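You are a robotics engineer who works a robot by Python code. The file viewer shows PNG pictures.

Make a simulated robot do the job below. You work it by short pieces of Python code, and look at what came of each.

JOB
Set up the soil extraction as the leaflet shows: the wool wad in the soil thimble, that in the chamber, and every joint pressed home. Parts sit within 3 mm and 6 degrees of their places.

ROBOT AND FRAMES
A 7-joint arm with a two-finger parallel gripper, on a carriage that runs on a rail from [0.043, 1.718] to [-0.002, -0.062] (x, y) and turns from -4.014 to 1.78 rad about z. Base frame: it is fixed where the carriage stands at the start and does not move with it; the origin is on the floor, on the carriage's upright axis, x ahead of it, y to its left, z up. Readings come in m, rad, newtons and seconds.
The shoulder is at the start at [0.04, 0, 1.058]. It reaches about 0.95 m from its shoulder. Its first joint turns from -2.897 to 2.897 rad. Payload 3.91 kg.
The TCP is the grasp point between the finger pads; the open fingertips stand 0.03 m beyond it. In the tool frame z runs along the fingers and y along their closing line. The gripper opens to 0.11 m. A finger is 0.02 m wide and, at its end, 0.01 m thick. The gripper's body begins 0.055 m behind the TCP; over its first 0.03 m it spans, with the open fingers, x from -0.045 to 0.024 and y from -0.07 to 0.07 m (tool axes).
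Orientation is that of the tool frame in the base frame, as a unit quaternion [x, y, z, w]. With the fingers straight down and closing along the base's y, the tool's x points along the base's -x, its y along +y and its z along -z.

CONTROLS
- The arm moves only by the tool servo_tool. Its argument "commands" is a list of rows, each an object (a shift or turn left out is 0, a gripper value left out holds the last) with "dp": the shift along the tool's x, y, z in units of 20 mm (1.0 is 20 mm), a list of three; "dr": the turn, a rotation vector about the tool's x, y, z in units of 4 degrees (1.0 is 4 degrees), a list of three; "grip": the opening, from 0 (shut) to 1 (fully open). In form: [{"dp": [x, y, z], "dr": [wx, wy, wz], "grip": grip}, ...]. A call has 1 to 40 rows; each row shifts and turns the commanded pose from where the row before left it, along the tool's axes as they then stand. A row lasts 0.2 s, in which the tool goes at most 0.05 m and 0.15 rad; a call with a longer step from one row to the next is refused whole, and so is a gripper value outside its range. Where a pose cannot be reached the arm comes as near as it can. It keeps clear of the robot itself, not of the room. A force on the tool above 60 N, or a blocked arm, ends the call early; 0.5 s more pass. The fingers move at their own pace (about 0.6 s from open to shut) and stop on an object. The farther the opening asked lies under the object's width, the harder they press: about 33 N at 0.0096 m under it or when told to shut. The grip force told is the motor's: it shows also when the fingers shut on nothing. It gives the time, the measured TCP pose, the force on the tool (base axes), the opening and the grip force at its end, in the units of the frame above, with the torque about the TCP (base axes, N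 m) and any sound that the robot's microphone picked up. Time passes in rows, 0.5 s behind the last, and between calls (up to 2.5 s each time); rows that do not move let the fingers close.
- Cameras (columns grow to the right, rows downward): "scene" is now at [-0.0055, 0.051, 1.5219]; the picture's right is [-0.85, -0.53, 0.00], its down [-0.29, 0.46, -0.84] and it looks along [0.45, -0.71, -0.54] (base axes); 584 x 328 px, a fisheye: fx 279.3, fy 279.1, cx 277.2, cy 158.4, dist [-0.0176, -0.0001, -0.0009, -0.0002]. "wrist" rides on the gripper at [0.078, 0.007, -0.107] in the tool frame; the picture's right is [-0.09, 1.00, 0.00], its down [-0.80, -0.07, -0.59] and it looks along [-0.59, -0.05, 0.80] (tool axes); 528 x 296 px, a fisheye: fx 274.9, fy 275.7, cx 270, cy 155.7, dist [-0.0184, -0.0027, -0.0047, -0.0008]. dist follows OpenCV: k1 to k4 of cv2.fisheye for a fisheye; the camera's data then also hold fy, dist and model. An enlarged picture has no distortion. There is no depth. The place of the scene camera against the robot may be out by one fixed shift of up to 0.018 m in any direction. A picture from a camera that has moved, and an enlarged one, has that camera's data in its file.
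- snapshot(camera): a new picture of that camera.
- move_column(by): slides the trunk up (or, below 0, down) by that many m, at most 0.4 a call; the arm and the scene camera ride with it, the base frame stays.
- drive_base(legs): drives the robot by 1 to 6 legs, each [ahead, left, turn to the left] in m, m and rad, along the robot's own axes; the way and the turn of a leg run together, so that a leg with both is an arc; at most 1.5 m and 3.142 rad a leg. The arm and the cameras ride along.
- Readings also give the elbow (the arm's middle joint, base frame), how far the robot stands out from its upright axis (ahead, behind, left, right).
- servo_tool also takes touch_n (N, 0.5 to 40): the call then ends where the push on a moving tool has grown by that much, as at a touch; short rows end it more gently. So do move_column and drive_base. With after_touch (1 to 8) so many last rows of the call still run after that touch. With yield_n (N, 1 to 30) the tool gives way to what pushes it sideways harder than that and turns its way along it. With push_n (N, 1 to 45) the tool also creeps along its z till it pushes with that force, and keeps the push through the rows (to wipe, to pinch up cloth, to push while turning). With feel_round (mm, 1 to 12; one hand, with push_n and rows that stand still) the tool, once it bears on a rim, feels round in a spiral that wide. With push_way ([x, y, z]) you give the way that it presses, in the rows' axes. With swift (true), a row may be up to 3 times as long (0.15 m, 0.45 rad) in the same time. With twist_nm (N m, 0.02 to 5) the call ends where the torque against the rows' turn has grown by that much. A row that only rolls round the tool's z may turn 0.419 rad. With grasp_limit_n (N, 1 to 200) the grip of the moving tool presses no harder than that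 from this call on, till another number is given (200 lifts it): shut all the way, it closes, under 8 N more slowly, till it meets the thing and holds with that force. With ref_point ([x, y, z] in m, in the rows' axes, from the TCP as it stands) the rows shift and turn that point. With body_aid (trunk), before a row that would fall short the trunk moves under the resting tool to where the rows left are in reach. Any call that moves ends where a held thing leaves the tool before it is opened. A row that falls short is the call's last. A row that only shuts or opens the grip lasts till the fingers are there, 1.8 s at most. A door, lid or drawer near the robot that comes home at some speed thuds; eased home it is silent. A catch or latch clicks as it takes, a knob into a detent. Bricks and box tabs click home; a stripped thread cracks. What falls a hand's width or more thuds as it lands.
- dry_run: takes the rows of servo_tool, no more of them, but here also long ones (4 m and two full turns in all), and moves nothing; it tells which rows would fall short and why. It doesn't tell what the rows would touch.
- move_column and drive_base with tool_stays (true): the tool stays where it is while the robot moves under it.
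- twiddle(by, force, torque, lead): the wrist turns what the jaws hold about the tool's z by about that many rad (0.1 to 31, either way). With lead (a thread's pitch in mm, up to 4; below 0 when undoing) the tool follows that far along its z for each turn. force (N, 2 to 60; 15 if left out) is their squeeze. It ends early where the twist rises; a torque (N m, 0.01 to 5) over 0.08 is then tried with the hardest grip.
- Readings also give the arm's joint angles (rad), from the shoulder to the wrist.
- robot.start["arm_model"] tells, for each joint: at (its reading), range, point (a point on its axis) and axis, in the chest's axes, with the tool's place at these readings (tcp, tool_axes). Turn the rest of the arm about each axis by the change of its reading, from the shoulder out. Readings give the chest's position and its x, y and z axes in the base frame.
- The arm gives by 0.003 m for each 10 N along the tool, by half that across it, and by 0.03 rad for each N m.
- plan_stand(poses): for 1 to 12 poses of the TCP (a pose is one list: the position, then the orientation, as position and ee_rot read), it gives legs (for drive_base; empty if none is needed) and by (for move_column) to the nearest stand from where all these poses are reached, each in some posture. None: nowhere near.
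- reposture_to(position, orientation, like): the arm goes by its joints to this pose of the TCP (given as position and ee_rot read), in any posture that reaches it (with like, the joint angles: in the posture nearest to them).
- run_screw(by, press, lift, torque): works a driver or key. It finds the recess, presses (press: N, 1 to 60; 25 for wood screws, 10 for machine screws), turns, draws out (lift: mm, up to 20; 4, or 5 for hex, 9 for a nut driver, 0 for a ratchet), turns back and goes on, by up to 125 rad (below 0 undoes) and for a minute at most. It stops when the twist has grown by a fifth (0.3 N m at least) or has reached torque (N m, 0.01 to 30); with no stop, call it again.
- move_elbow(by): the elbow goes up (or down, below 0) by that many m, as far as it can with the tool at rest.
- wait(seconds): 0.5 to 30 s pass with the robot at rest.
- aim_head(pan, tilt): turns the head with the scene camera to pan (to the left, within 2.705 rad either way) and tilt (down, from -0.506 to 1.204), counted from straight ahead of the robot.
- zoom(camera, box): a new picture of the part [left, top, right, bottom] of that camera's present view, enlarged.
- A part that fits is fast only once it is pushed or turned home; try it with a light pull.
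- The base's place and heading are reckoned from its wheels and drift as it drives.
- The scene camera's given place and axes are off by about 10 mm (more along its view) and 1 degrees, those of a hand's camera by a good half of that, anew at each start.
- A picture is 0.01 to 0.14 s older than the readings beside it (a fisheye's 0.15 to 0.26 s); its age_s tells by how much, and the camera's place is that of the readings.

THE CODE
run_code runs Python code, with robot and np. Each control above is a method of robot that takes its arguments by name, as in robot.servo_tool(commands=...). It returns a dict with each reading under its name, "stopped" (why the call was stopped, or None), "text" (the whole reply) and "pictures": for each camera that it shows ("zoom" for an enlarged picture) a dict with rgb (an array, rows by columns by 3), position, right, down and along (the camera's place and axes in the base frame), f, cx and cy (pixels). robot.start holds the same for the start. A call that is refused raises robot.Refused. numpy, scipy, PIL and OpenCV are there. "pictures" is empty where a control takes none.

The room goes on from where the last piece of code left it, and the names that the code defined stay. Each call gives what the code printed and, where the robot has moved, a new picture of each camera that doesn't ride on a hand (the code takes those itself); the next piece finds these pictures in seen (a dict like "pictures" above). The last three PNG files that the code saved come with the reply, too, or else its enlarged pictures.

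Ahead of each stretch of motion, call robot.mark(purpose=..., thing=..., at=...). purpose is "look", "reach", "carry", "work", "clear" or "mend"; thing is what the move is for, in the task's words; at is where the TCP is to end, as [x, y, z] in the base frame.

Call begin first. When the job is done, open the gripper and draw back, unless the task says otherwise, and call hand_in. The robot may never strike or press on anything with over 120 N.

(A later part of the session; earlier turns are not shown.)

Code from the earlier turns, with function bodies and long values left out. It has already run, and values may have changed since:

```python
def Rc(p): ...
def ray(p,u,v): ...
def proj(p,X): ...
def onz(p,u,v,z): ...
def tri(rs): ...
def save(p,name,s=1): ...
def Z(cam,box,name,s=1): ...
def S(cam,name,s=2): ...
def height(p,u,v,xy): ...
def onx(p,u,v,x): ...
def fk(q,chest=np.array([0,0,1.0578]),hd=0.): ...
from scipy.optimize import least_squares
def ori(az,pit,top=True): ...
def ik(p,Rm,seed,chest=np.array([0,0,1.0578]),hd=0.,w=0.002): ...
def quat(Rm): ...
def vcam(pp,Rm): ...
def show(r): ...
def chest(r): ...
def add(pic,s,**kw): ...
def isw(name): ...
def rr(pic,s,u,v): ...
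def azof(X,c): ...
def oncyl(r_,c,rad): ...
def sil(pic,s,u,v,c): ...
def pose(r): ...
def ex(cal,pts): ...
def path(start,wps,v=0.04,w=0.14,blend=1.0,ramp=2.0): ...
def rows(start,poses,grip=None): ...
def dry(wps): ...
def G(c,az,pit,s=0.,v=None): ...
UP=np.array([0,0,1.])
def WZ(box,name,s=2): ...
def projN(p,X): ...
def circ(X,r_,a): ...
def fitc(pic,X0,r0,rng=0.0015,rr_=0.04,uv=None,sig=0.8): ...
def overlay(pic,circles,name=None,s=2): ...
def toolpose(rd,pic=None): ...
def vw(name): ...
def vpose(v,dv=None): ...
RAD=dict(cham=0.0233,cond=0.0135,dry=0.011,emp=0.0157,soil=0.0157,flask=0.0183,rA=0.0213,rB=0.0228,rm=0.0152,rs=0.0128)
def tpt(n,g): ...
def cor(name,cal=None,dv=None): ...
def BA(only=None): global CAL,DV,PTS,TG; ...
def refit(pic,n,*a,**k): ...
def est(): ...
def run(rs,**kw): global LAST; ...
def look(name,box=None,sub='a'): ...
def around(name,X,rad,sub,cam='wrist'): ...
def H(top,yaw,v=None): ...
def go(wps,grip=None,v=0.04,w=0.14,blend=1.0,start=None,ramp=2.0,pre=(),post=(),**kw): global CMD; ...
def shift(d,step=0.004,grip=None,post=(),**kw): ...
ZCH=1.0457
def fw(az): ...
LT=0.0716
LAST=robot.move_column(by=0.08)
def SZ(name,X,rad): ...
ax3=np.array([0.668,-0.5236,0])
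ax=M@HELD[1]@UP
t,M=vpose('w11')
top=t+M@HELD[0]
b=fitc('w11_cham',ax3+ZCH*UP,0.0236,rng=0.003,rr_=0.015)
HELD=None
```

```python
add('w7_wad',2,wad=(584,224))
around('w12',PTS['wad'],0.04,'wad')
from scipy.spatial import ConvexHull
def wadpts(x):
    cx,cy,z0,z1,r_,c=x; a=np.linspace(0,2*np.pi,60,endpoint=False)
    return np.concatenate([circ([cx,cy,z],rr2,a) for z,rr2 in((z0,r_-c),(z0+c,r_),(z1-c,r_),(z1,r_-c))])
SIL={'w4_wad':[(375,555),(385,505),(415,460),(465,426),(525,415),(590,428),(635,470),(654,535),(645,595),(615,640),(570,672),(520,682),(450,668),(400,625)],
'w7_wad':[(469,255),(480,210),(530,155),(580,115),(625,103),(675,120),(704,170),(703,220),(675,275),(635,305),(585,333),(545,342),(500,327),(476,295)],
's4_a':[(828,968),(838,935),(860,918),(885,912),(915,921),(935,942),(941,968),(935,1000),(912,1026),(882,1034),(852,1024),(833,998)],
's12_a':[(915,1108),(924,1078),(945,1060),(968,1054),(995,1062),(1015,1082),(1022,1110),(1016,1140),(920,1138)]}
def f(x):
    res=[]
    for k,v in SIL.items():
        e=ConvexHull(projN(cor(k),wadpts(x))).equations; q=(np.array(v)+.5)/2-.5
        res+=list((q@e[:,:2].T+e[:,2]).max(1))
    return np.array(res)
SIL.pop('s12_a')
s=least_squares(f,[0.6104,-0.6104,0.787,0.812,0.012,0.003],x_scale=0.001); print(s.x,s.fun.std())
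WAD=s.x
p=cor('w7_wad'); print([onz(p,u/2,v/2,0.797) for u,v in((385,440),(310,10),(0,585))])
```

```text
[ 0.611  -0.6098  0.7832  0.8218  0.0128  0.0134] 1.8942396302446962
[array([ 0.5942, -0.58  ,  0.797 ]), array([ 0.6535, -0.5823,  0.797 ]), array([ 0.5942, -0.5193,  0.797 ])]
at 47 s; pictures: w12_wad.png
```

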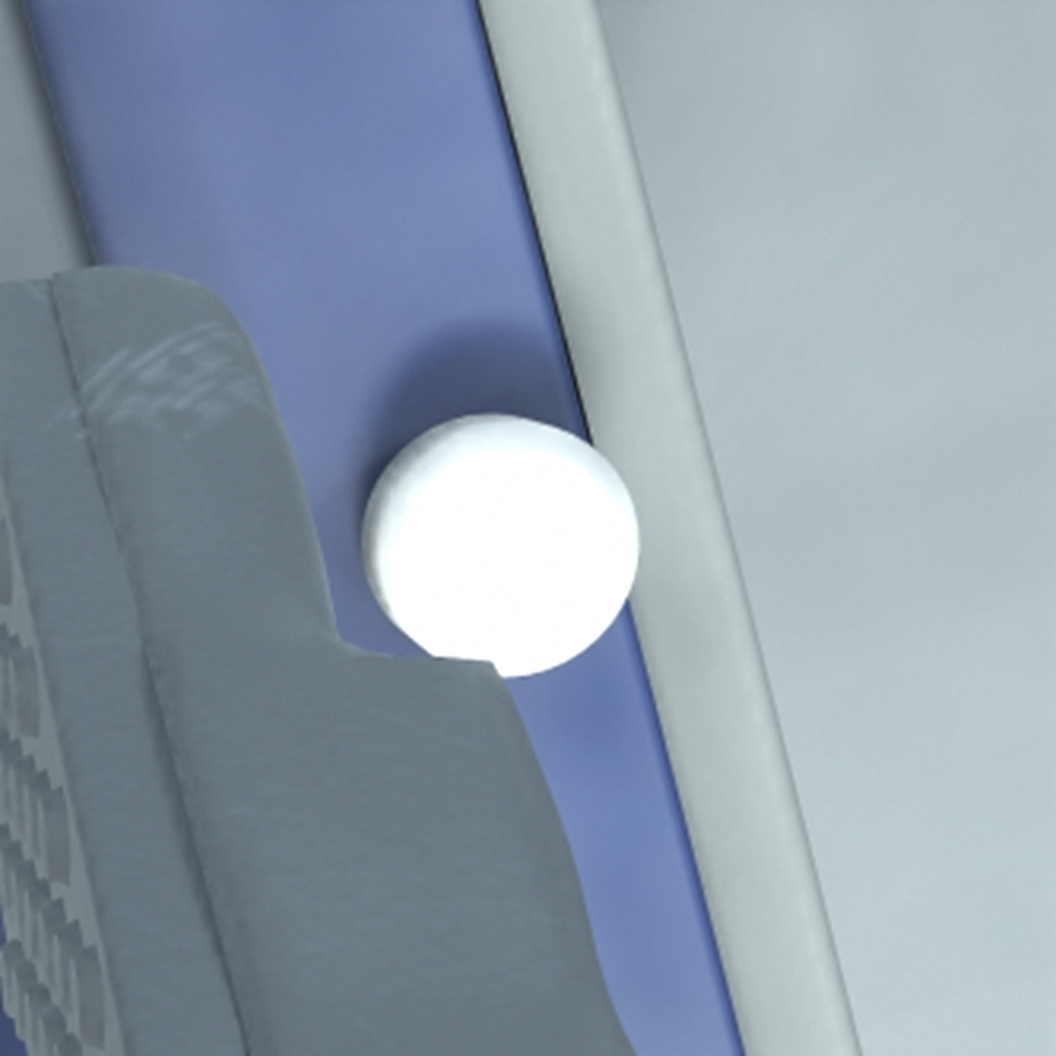

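```python
def wadpts(x):
    cx,cy,zc,h,r_,c,cz=x[:7]; a=np.linspace(0,2*np.pi,60,endpoint=False); z0,z1=zc-h/2,zc+h/2
    return np.concatenate([circ([cx,cy,z],rr2,a) for z,rr2 in((z0,r_-c),(z0+cz,r_),(z1-cz,r_),(z1,r_-c))])
def f(x):
    res=[]
    for i,(k,v) in enumerate(SIL.items()):
        e=ConvexHull(projN(cor(k),wadpts(x))).equations; q=(np.array(v)+.5)/2-.5+x[7+2*i:9+2*i]*1000
        res+=list((q@e[:,:2].T+e[:,2]).max(1))
    return np.r_[res,x[7:]*300]
s=least_squares(f,[0.6104,-0.6104,0.80,0.022,0.0125,0.003,0.004]+[0]*6,x_scale=0.001); print(s.x,s.fun.std())
WAD=s.x[:7]
for n,pic in (('rA','w3_rA'),('rB','w3_rB')):
    p=cor(pic); X,r_,_=fitc(pic,PTS[n],RAD[n]); uv={'rA':(922,600),'rB':(962,480)}[n]
    print(n,X,[np.round(q,4) for q in oncyl(rr(pic,2,*uv),X,r_)])
```

```text
[ 0.6109 -0.6091  0.8042  0.0233  0.0128  0.0044  0.006  -0.0009  0.0012
  0.0019  0.0006 -0.0041 -0.0029] 0.6308909855914271
rA [ 0.4908 -0.4005  0.815 ] [array([ 0.4715, -0.4067,  0.6615]), array([ 0.507 , -0.3882,  0.7889])]
rB [ 0.4679 -0.5307  0.8108] [array([ 0.4652, -0.5522,  0.7316]), array([ 0.4854, -0.518 ,  0.7887])]
at 47 s; pictures: none, as the robot has not moved
```

```python
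wc=np.array([0.6107,-0.6098,0.802]); Mg=ori(10,55)
# tool point (-0.005,0,0.03) on the wad's axis at z=0.8005
gp=np.array([wc[0],wc[1],0.8005])-Mg@[-0.005,0,0.03]; print(gp,gp+Mg@[-0.01,0,0.03])
t,M=est()
wps=[(t+[-0.035,-0.03,0.012],ori(-6,63),0.03),(gp+[-0.005,0,0.20],Mg),(gp+0.03*UP,Mg)]
dry(wps+[(gp,Mg)])
robot.mark(purpose='reach',thing='wool wad',at=gp.tolist())
go(wps,grip=lambda i,n:0.036 if i==3 else None)
look('w13'); around('w13',wc,0.045,'wad')
overlay('w13_wad',[(wc+0.005*UP,0.0127)],'ov')
```

```text
[ 0.5978 -0.6121  0.8279] [ 0.6067 -0.6105  0.7976]
every row is in reach
t 49.0 stop None p [0.5961, -0.6111, 0.8571] F [-0.9, 0.0, -0.3] T [-0.02, -0.01, -0.03] open 0.0373 0.0 q [0.216, 1.388, 0.089, 0.702, 0.609, 0.846, 1.695] chest [-0.001, -0.0555, 1.1367]
   > joints allow a turn about the tool's z of: [1.396, -5.061]
   rows 11 err [-0.001   0.0016 -0.0017] [0.16 0.15 0.04]
at 49 s; pictures: scene, w13.png, w13_wad.png, ov.png
```

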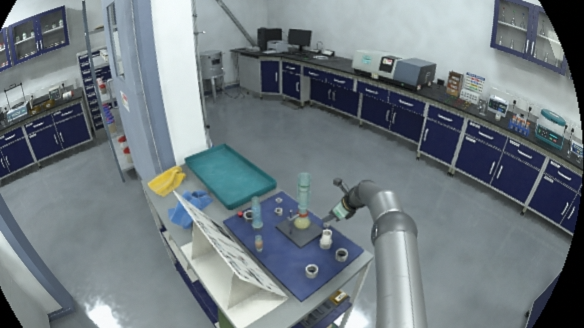

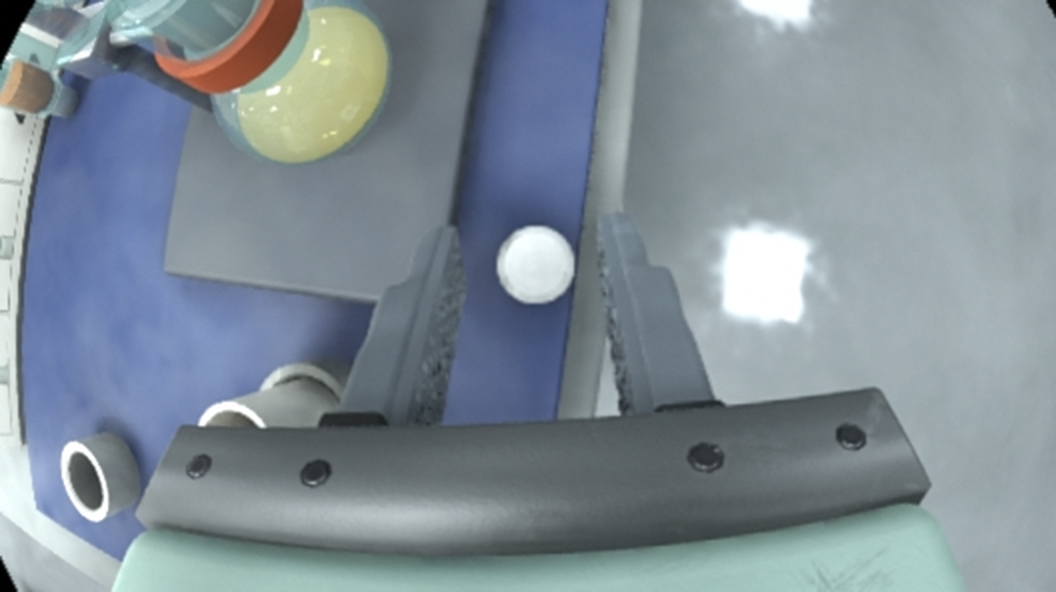

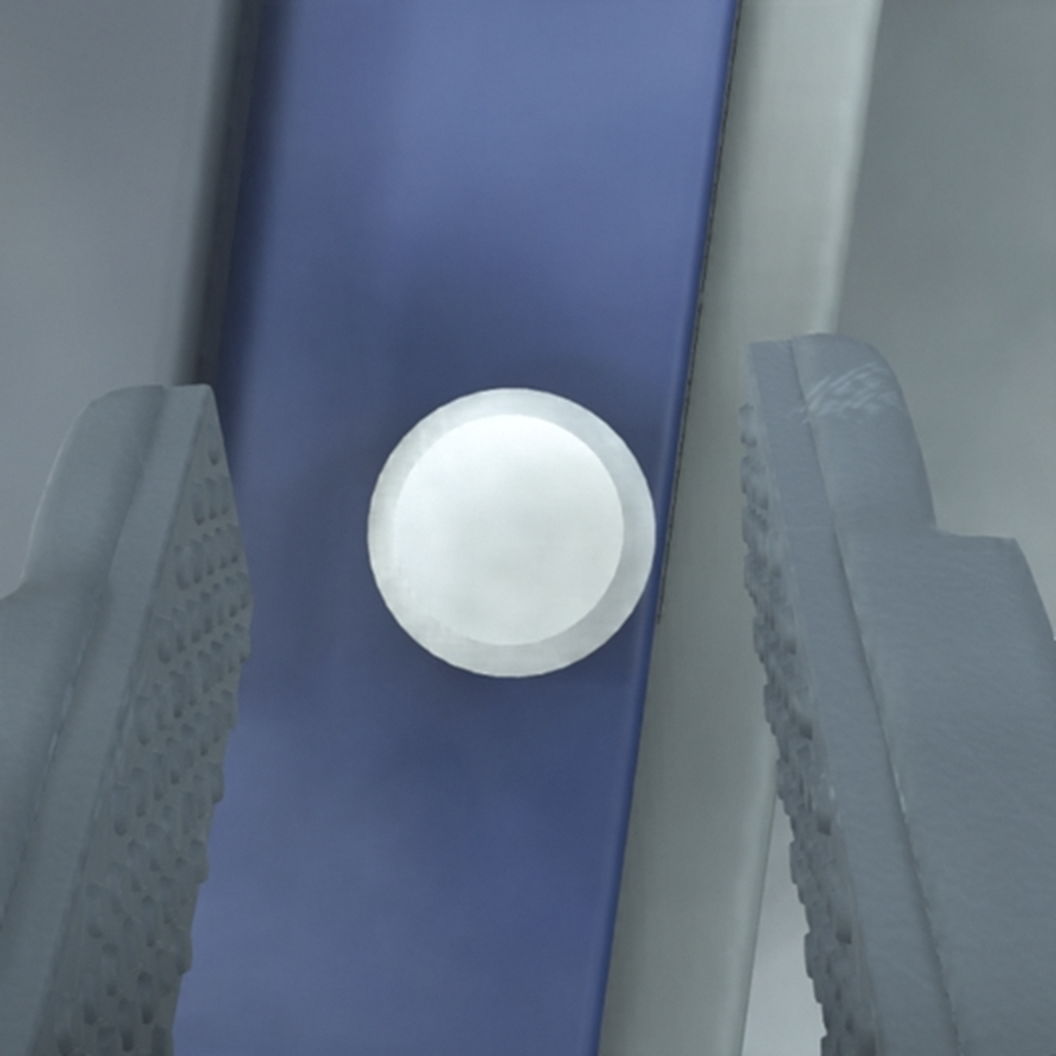

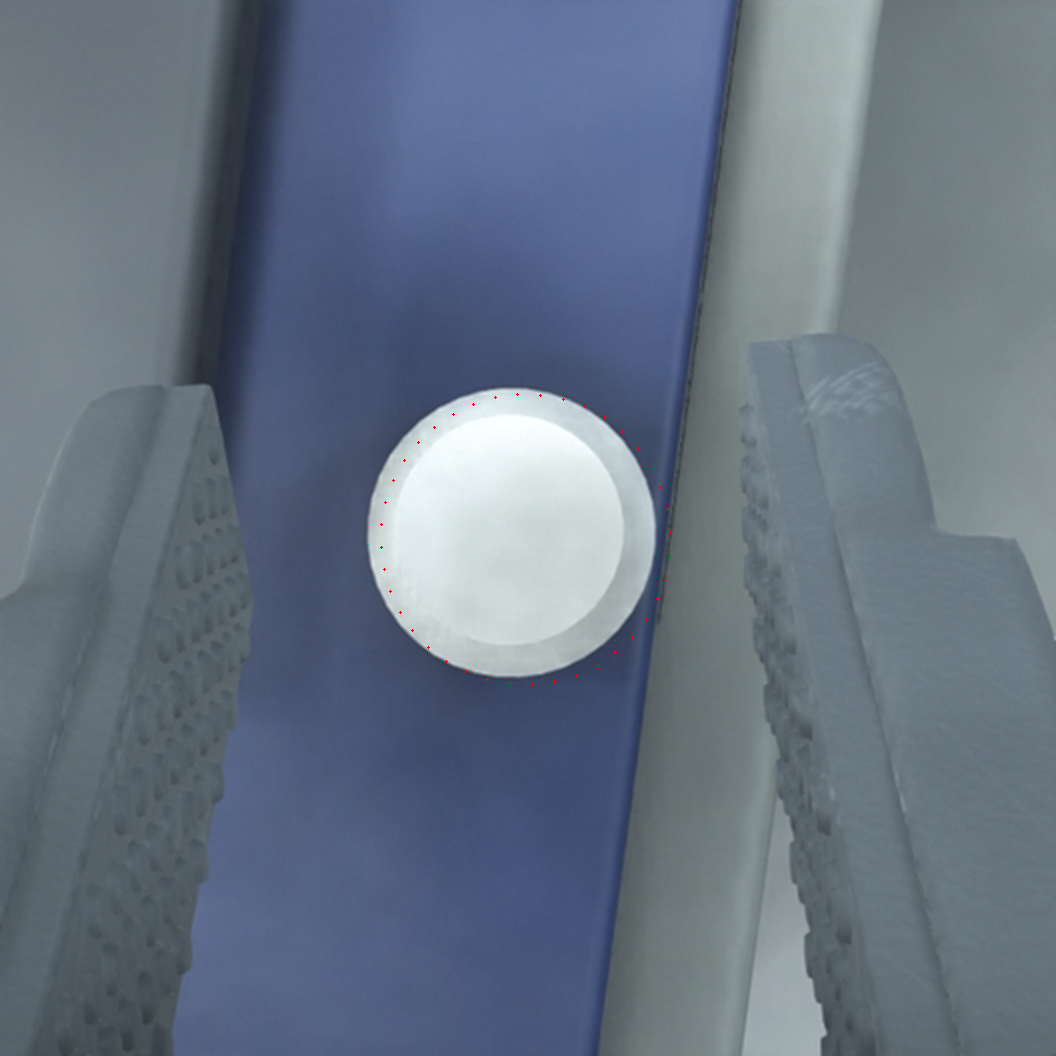

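```python
X,r_,_=fitc('w13_wad',wc+0.006*UP,0.0127,rng=0.002); print(X,r_,fitc('w13_wad',X+0.005*UP,0.0098))
p=cor('w13_wad'); print('plate foot',[onz(p,u/2,v/2,0.789) for u,v in((260,10),(219,380))],'top',[onz(p,u/2,v/2,0.799) for u,v in((228,10),(184,380))])
print(tri([rr('w13_wad',2,512,533),rr('w7_wad',2,584,224)]))
SZ('s13',[0.59,-0.59,0.84],0.09)
```

```text
[ 0.6111 -0.6085  0.808 ] 0.01256565816070097 (array([ 0.6111, -0.6086,  0.813 ]), np.float64(0.009757843081317455), np.float64(5.148101131330493))
plate foot [array([ 0.6597, -0.5779,  0.789 ]), array([ 0.6239, -0.5777,  0.789 ])] top [array([ 0.6564, -0.5771,  0.799 ]), array([ 0.6224, -0.5765,  0.799 ])]
(array([ 0.6115, -0.6084,  0.8046]), [0.0002, 0.0002])
at 49 s; pictures: s13_a.png
```

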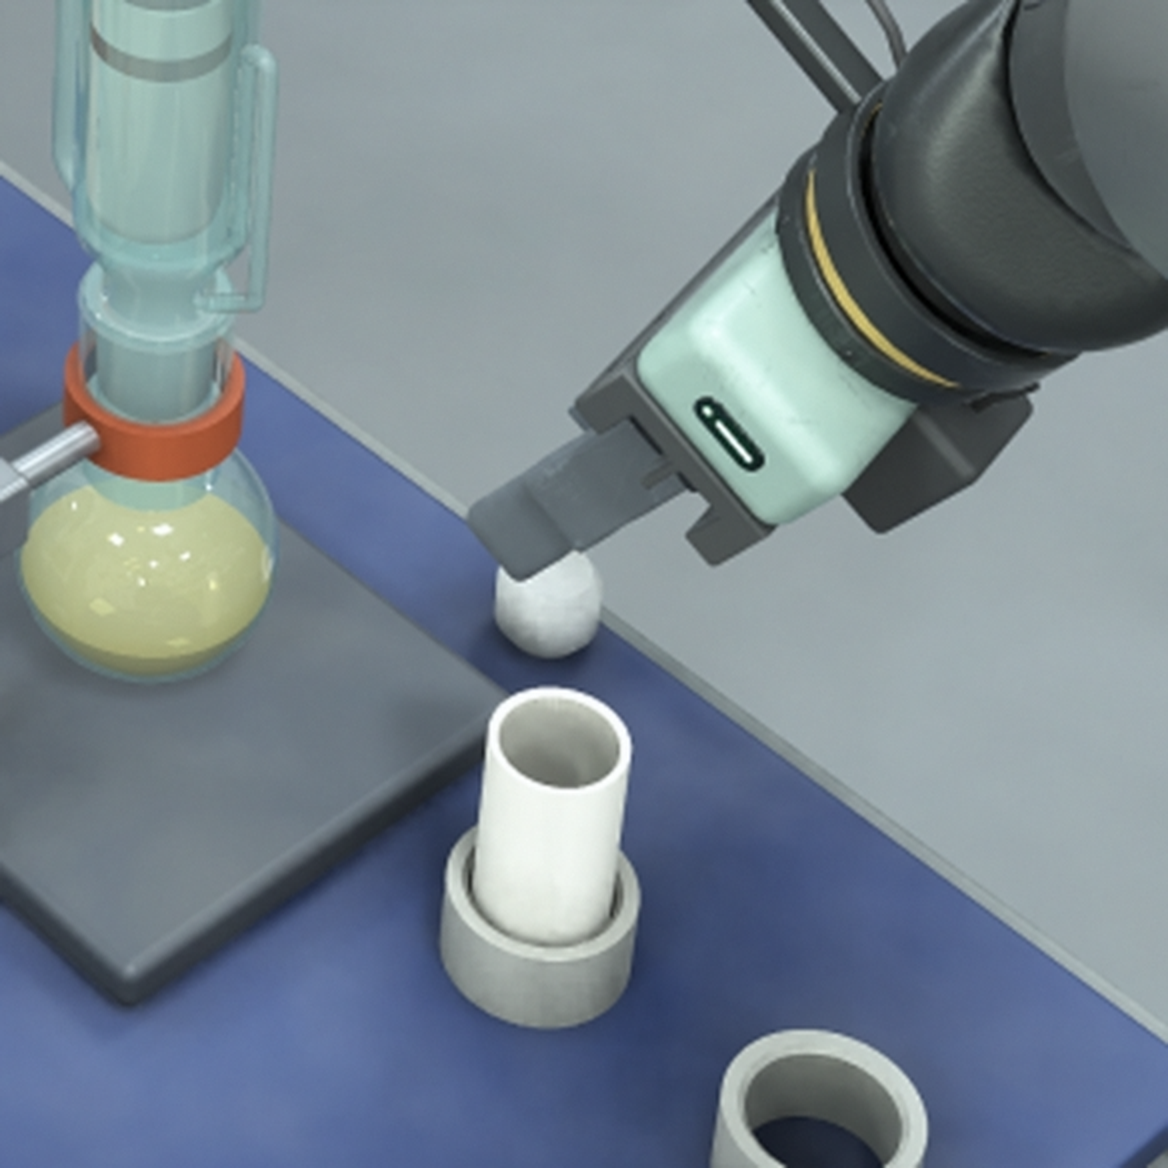

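```python
gp=np.array([X[0],X[1]-0.0003,0.801])-Mg@[-0.005,0,0.03]
go([(gp,Mg)],v=0.012,start=vpose('w13'),grip=lambda i,n:0.033 if i==0 else None,post=[{},{'grip':0.0}],grasp_limit_n=7)
look('w14'); around('w14',wc,0.04,'wad'); a=fitc('w14_wad',X,0.0126,rng=0.002); print(a,fitc('w14_wad',a[0]+0.005*UP,0.0098))
```

```text
t 51.2 stop None p [0.5985, -0.6098, 0.8295] F [0.2, -0.2, 0.5] T [-0.02, 0.0, 0.0] open 0.0247 9.4 q [0.215, 1.454, 0.091, 0.641, 0.611, 0.841, 1.688] chest [-0.001, -0.0555, 1.1367]
   > mean force: [0.23, -0.2, 0.11]
   > joints allow a turn about the tool's z of: [1.396, -5.061]
   rows 7 err [-0.      0.0007  0.0007] [ 0.08  0.08 -0.04]
(array([ 0.6115, -0.6081,  0.808 ]), np.float64(0.012860230691745224), np.float64(8.905512087674943)) (array([ 0.6115, -0.6082,  0.813 ]), np.float64(0.010005346506248593), np.float64(7.645946852870174))
at 51 s; pictures: scene, w14.png, w14_wad.png
```

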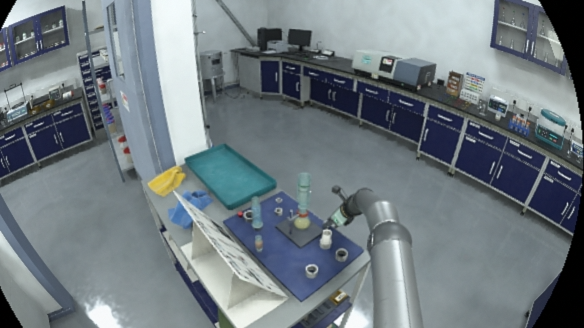

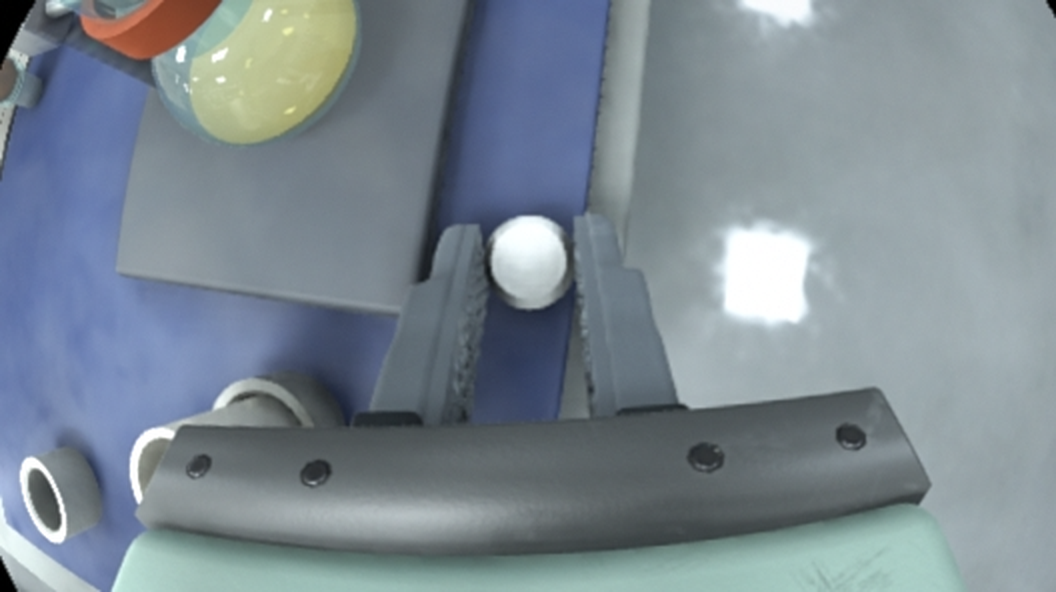

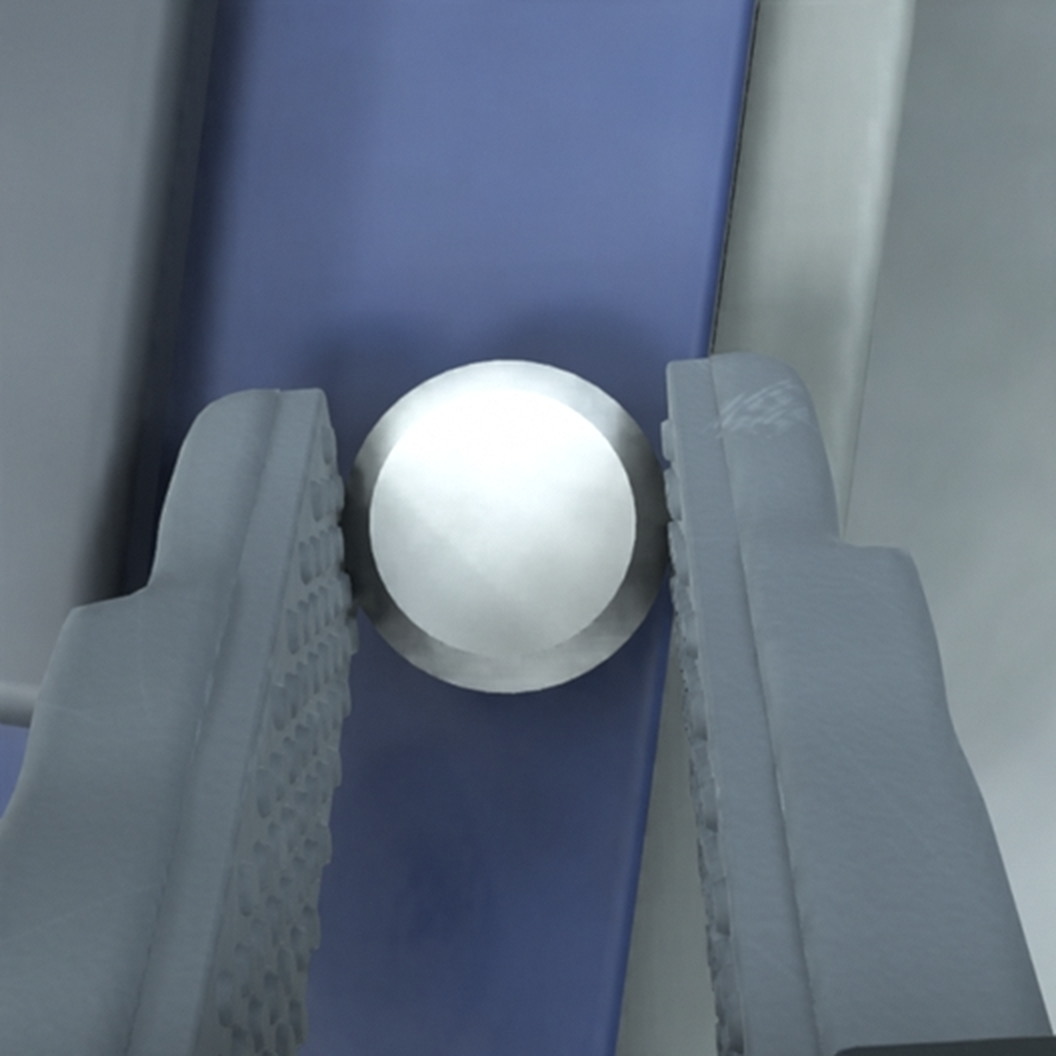

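```python
t,M=vpose('w14'); HELD=(M.T@(a[0]-t),M.T)
robot.mark(purpose='carry',thing='wool wad',at=H(ax3+UP*(ZCH+0.011),-10)[0].tolist())
go([H(a[0]+[0,-0.002,0.04],0,0.025),H([0.605,-0.585,ZCH+0.03],-5),H(ax3-0.028*fw(15)+UP*(ZCH+0.03),-10,0.025)])
look('w15'); t,M=vpose('w15'); top=t+M@HELD[0]; ax=M@HELD[1]@UP
around('w15',ax3+1.03*UP-0.01*fw(0),0.05,'cham')
print('wad',top,ax,fitc('w15_cham',top,0.01286,rr_=0.015),fitc('w15_cham',top+0.005*UP,0.010,rr_=0.015))
print('cham',fitc('w15_cham',ax3+ZCH*UP,0.0236,rng=0.003,rr_=0.015))
print('thimble',fitc('w15_cham',[0.6684,-0.5223,1.0045],0.0156,rng=0.0015,rr_=0.01),fitc('w15_cham',[0.6684,-0.5223,0.9925],0.0135,rng=0.0015,rr_=0.01))
```

```text
t 53.9 stop None p [0.6263, -0.5309, 1.0972] F [0.2, 0.1, 0.6] T [-0.04, 0.01, -0.02] open 0.0247 8.6 q [0.066, 0.841, 0.016, 1.108, 0.56, 0.803, 2.066] chest [-0.001, -0.0554, 1.1372]
   > joints allow a turn about the tool's z of: [1.047, -5.76]
   rows 12 err [-0.0011  0.0002  0.0001] [-0.33 -0.13  0.34]
wad [ 0.6402 -0.5308  1.0757] [-0.0018  0.0054  1.    ] (array([ 0.6402, -0.5309,  1.0757]), np.float64(0.012845666642607634), np.float64(8.919320136065208)) (array([ 0.6401, -0.531 ,  1.0807]), np.float64(0.009991342132236432), np.float64(6.849696535036844))
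cham (array([ 0.6696, -0.5207,  1.0457]), np.float64(0.023670372027701468), np.float64(6.508365278729549))
thimble (array([ 0.6682, -0.5204,  1.0045]), np.float64(0.015394730199080435), np.float64(5.200110489996917)) (array([ 0.6703, -0.5205,  0.9925]), np.float64(0.01450385079905623), np.float64(5.007245152691685))
at 54 s; pictures: scene, w15.png, w15_cham.png
```

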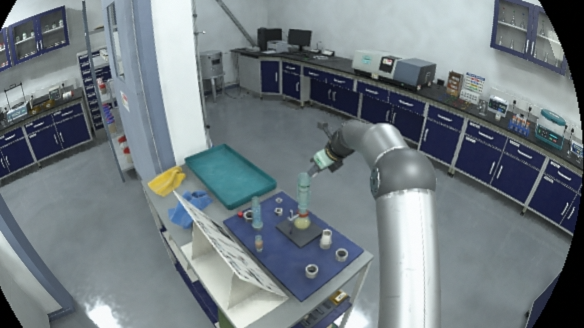

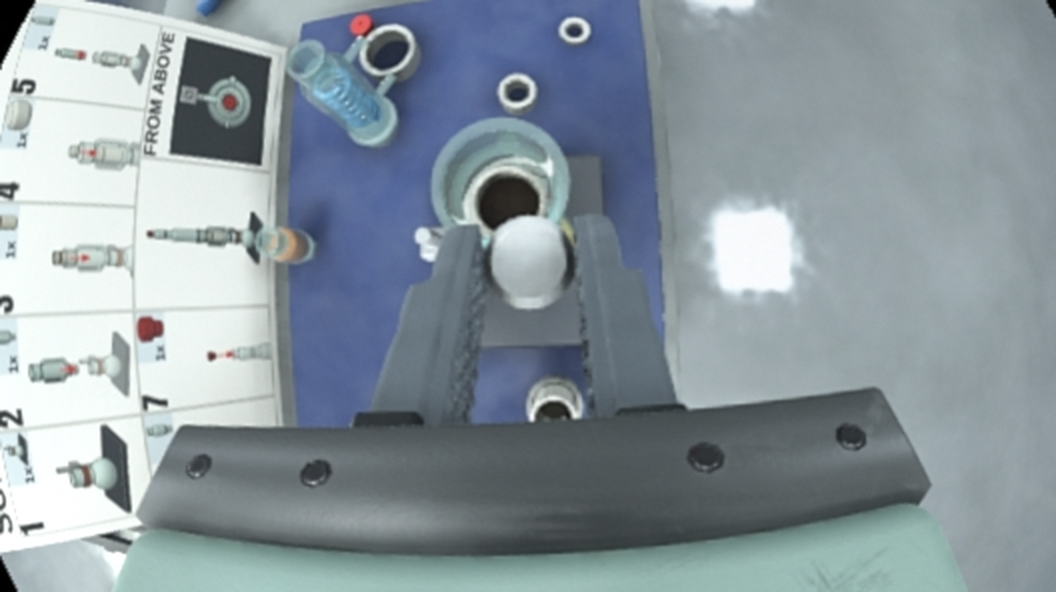

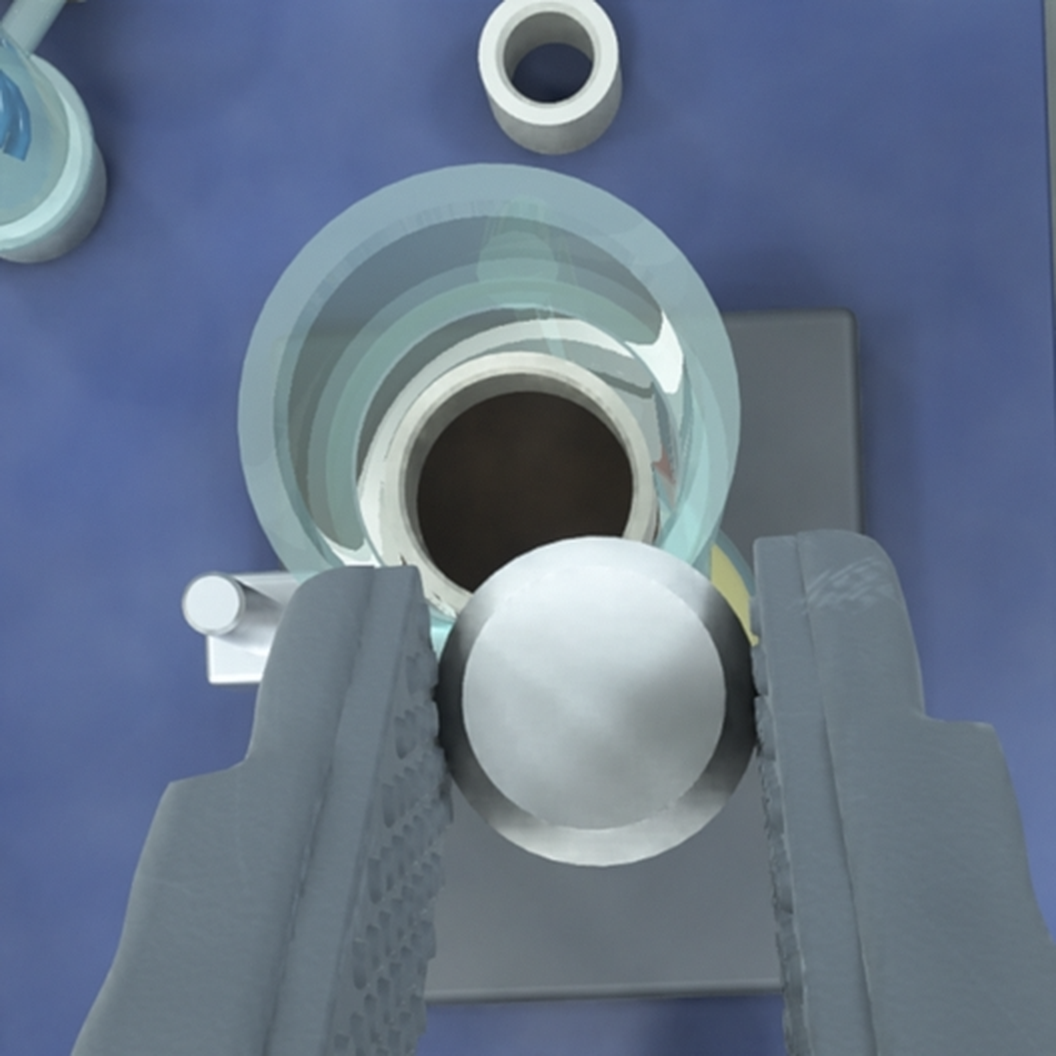

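```python
p=cor('w15_cham')
print('rod',onz(p,213/2,603/2,PTS['rod'][2]),PTS['rod'])
around('w15',PTS['rm'],0.04,'rm'); print(fitc('w15_rm',PTS['rm'],RAD['rm'],rng=0.005,rr_=0.01),PTS['rm'])
around('w15',PTS['dry'],0.04,'dry'); print(fitc('w15_dry',PTS['dry'],RAD['dry'],rng=0.005,rr_=0.01),PTS['dry'])
p9=cor('w9_cham'); print('rod w9',onz(p9,222/2,730/2,PTS['rod'][2]),'plate',onz(p9,722/2,210/2,0.797),onz(p,853/2,313/2,0.797))
so=fitc('w15_cham',[0,0,0.9925],0.0134,uv=np.array([525,500])/2,rng=0.0006,rr_=0.01); print(so)
th=fitc('w15_cham',so[0]+0.012*UP,0.0156,rng=0.0005,rr_=0.01); print(th)
cb=fitc('w15_cham',[0.6696,-0.5207,ZCH-0.026],0.0173,rng=0.001,rr_=0.01); print(cb)
overlay('w15_cham',[so[:2],th[:2],cb[:2],([0.6696,-0.5207,ZCH],0.02367)],'ov');
```

```text
rod [ 0.6704 -0.4632  0.9247] [ 0.6696 -0.4661  0.9247]
(array([ 0.7993, -0.5145,  0.8082]), np.float64(0.01504083502218866), np.float64(11.574235545596377)) [ 0.7983 -0.5183  0.8082]
(array([ 0.6866, -0.3263,  0.8676]), np.float64(0.01102975456054061), np.float64(7.233833512283334)) [ 0.6864 -0.3294  0.8676]
rod w9 [ 0.6696 -0.4657  0.9247] plate [ 0.7411 -0.5801  0.797 ] [ 0.7419 -0.5778  0.797 ]
(array([ 0.6711, -0.5192,  0.9925]), np.float64(0.013218439407546329), np.float64(6.679421256920402))
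(array([ 0.6706, -0.5196,  1.0045]), np.float64(0.015465641508480645), np.float64(5.25295544827762))
(array([ 0.6695, -0.5209,  1.0197]), np.float64(0.01743595812655107), np.float64(5.627914998612195))
at 54 s; pictures: w15_rm.png, w15_dry.png, ov.png
```

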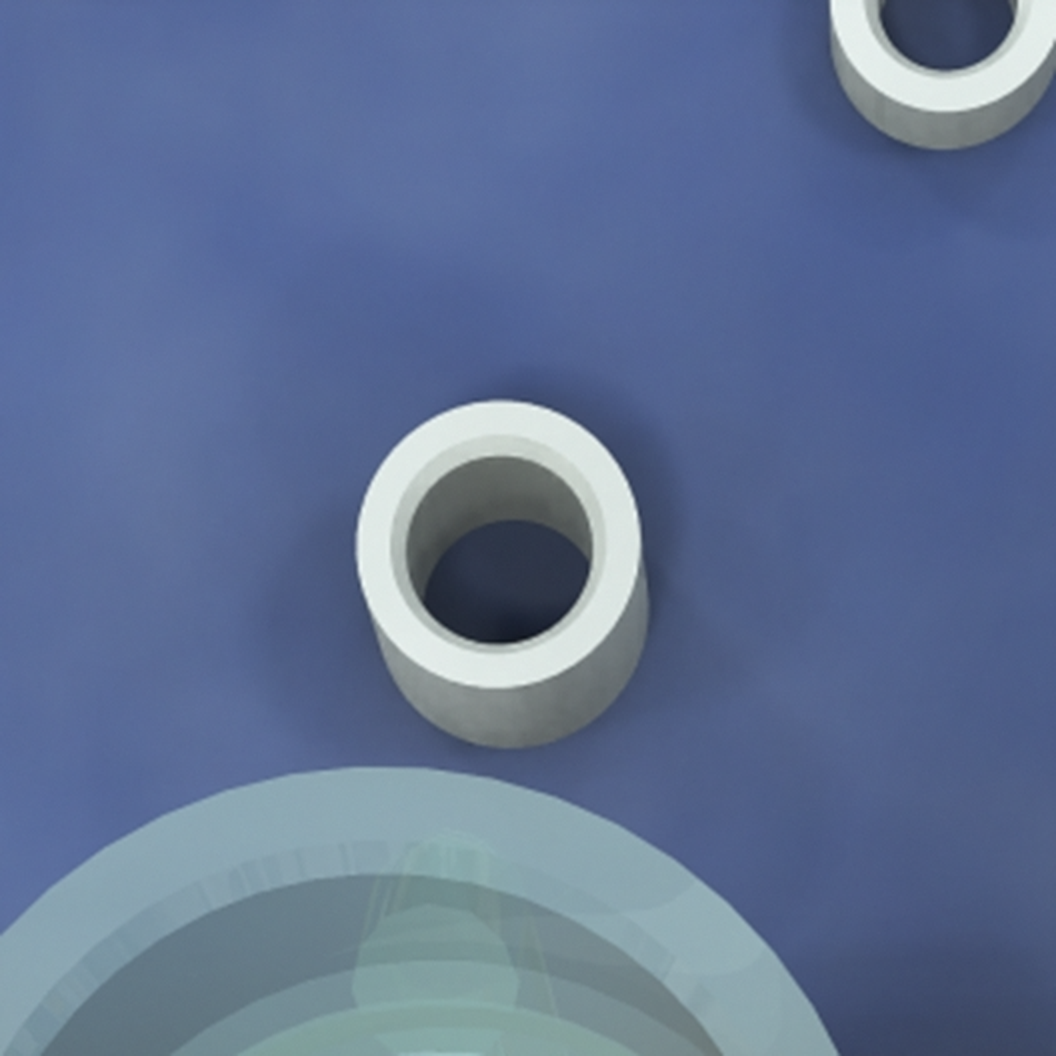

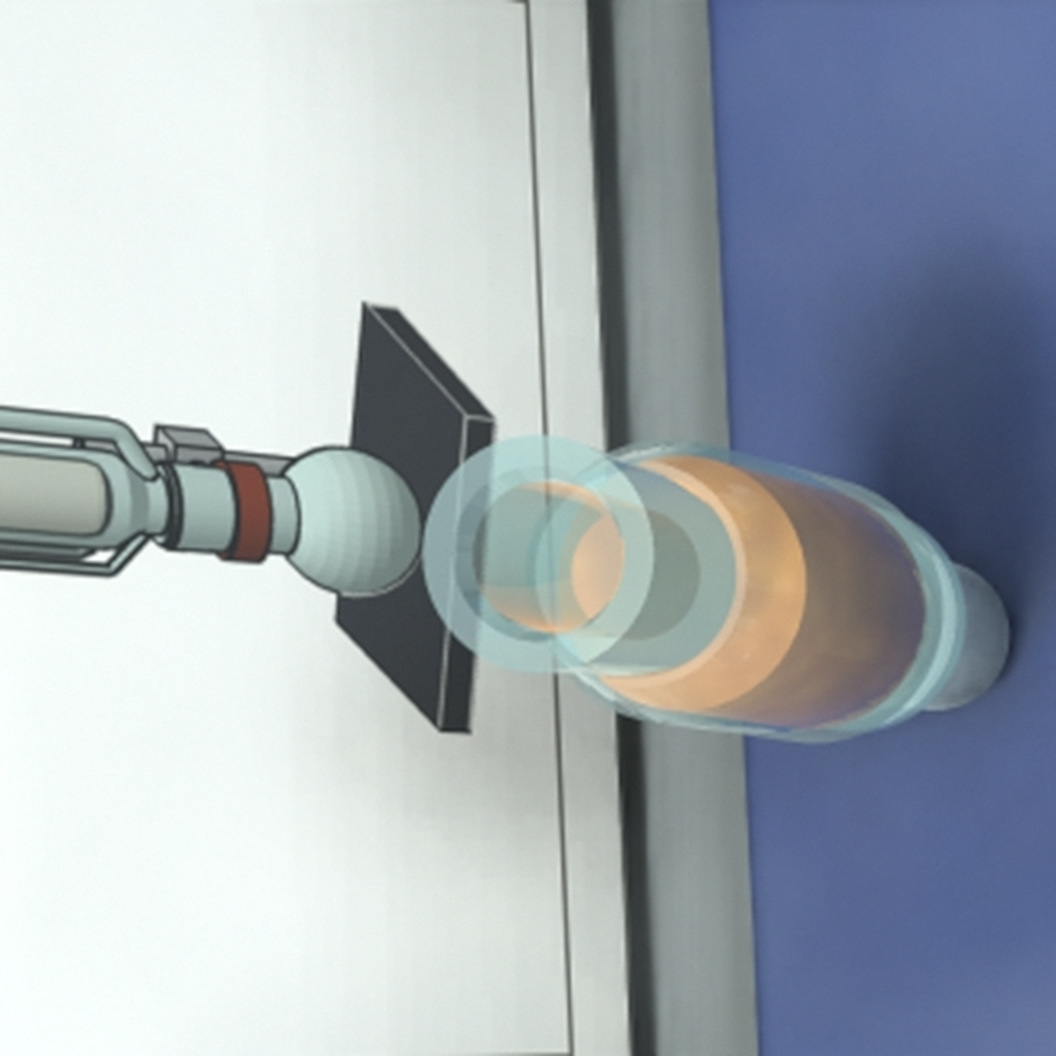

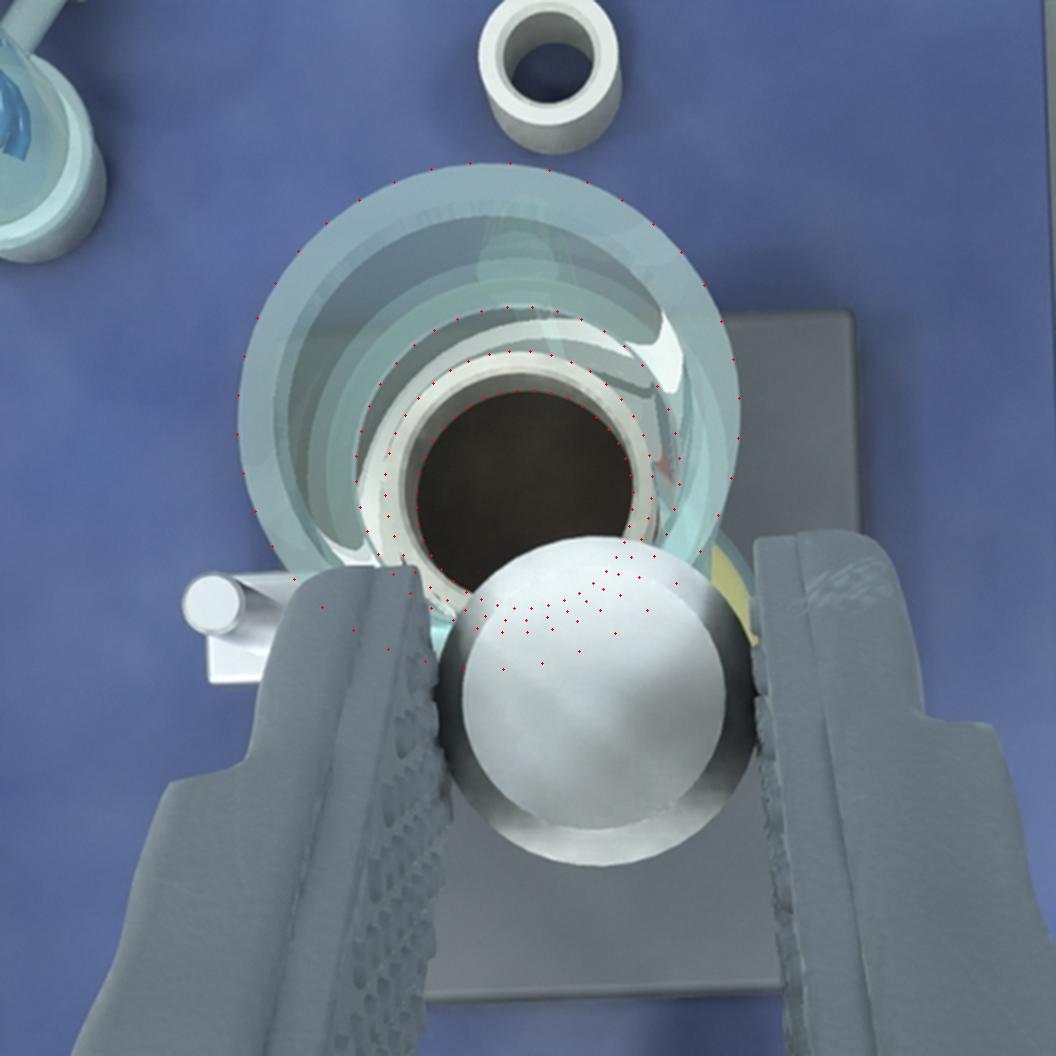

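```python
go([H([0.670,-0.5205,ZCH+0.027],-10),H([0.6707,-0.5198,ZCH+0.0135],-10,0.007)],v=0.015,blend=0.6,start=vpose('w15'))
def chk(name,rh):
    look(name); t,M=vpose(name); top=t+M@HELD[0]; ax=M@HELD[1]@UP
    around(name,top,0.038,'cham')
    w_=fitc(name+'_cham',top,rh,rr_=0.01); c_=fitc(name+'_cham',[top[0]-.001,top[1]-.001,ZCH],0.02367,rng=0.003,rr_=0.01)
    print(top,ax,w_,c_,'rel',w_[0]-c_[0]); overlay(name+'_cham',[w_[:2],c_[:2]],'ov'); return w_[0]-c_[0]
d=chk('w16',0.01286)
```

```text
t 55.8 stop None p [0.6579, -0.5208, 1.0798] F [0.3, 0.1, 0.0] T [0.0, 0.0, -0.02] open 0.0247 8.2 q [0.01, 0.913, -0.005, 1.019, 0.548, 0.805, 2.135] chest [-0.001, -0.0555, 1.1372]
   > joints allow a turn about the tool's z of: [1.047, -5.76]
   rows 7 err [ 0.0008 -0.0001 -0.0009] [ 0.19  0.18 -0.14]
[ 0.6715 -0.5198  1.0584] [ 0.0038 -0.0034  1.    ] (array([ 0.6715, -0.5198,  1.0584]), np.float64(0.012827136491946941), np.float64(8.560067322142116)) (array([ 0.6679, -0.5238,  1.0457]), np.float64(0.023712883445066647), np.float64(5.3419369640334)) rel [0.0036 0.0039 0.0127]
at 56 s; pictures: scene, w16.png, w16_cham.png, ov.png
```

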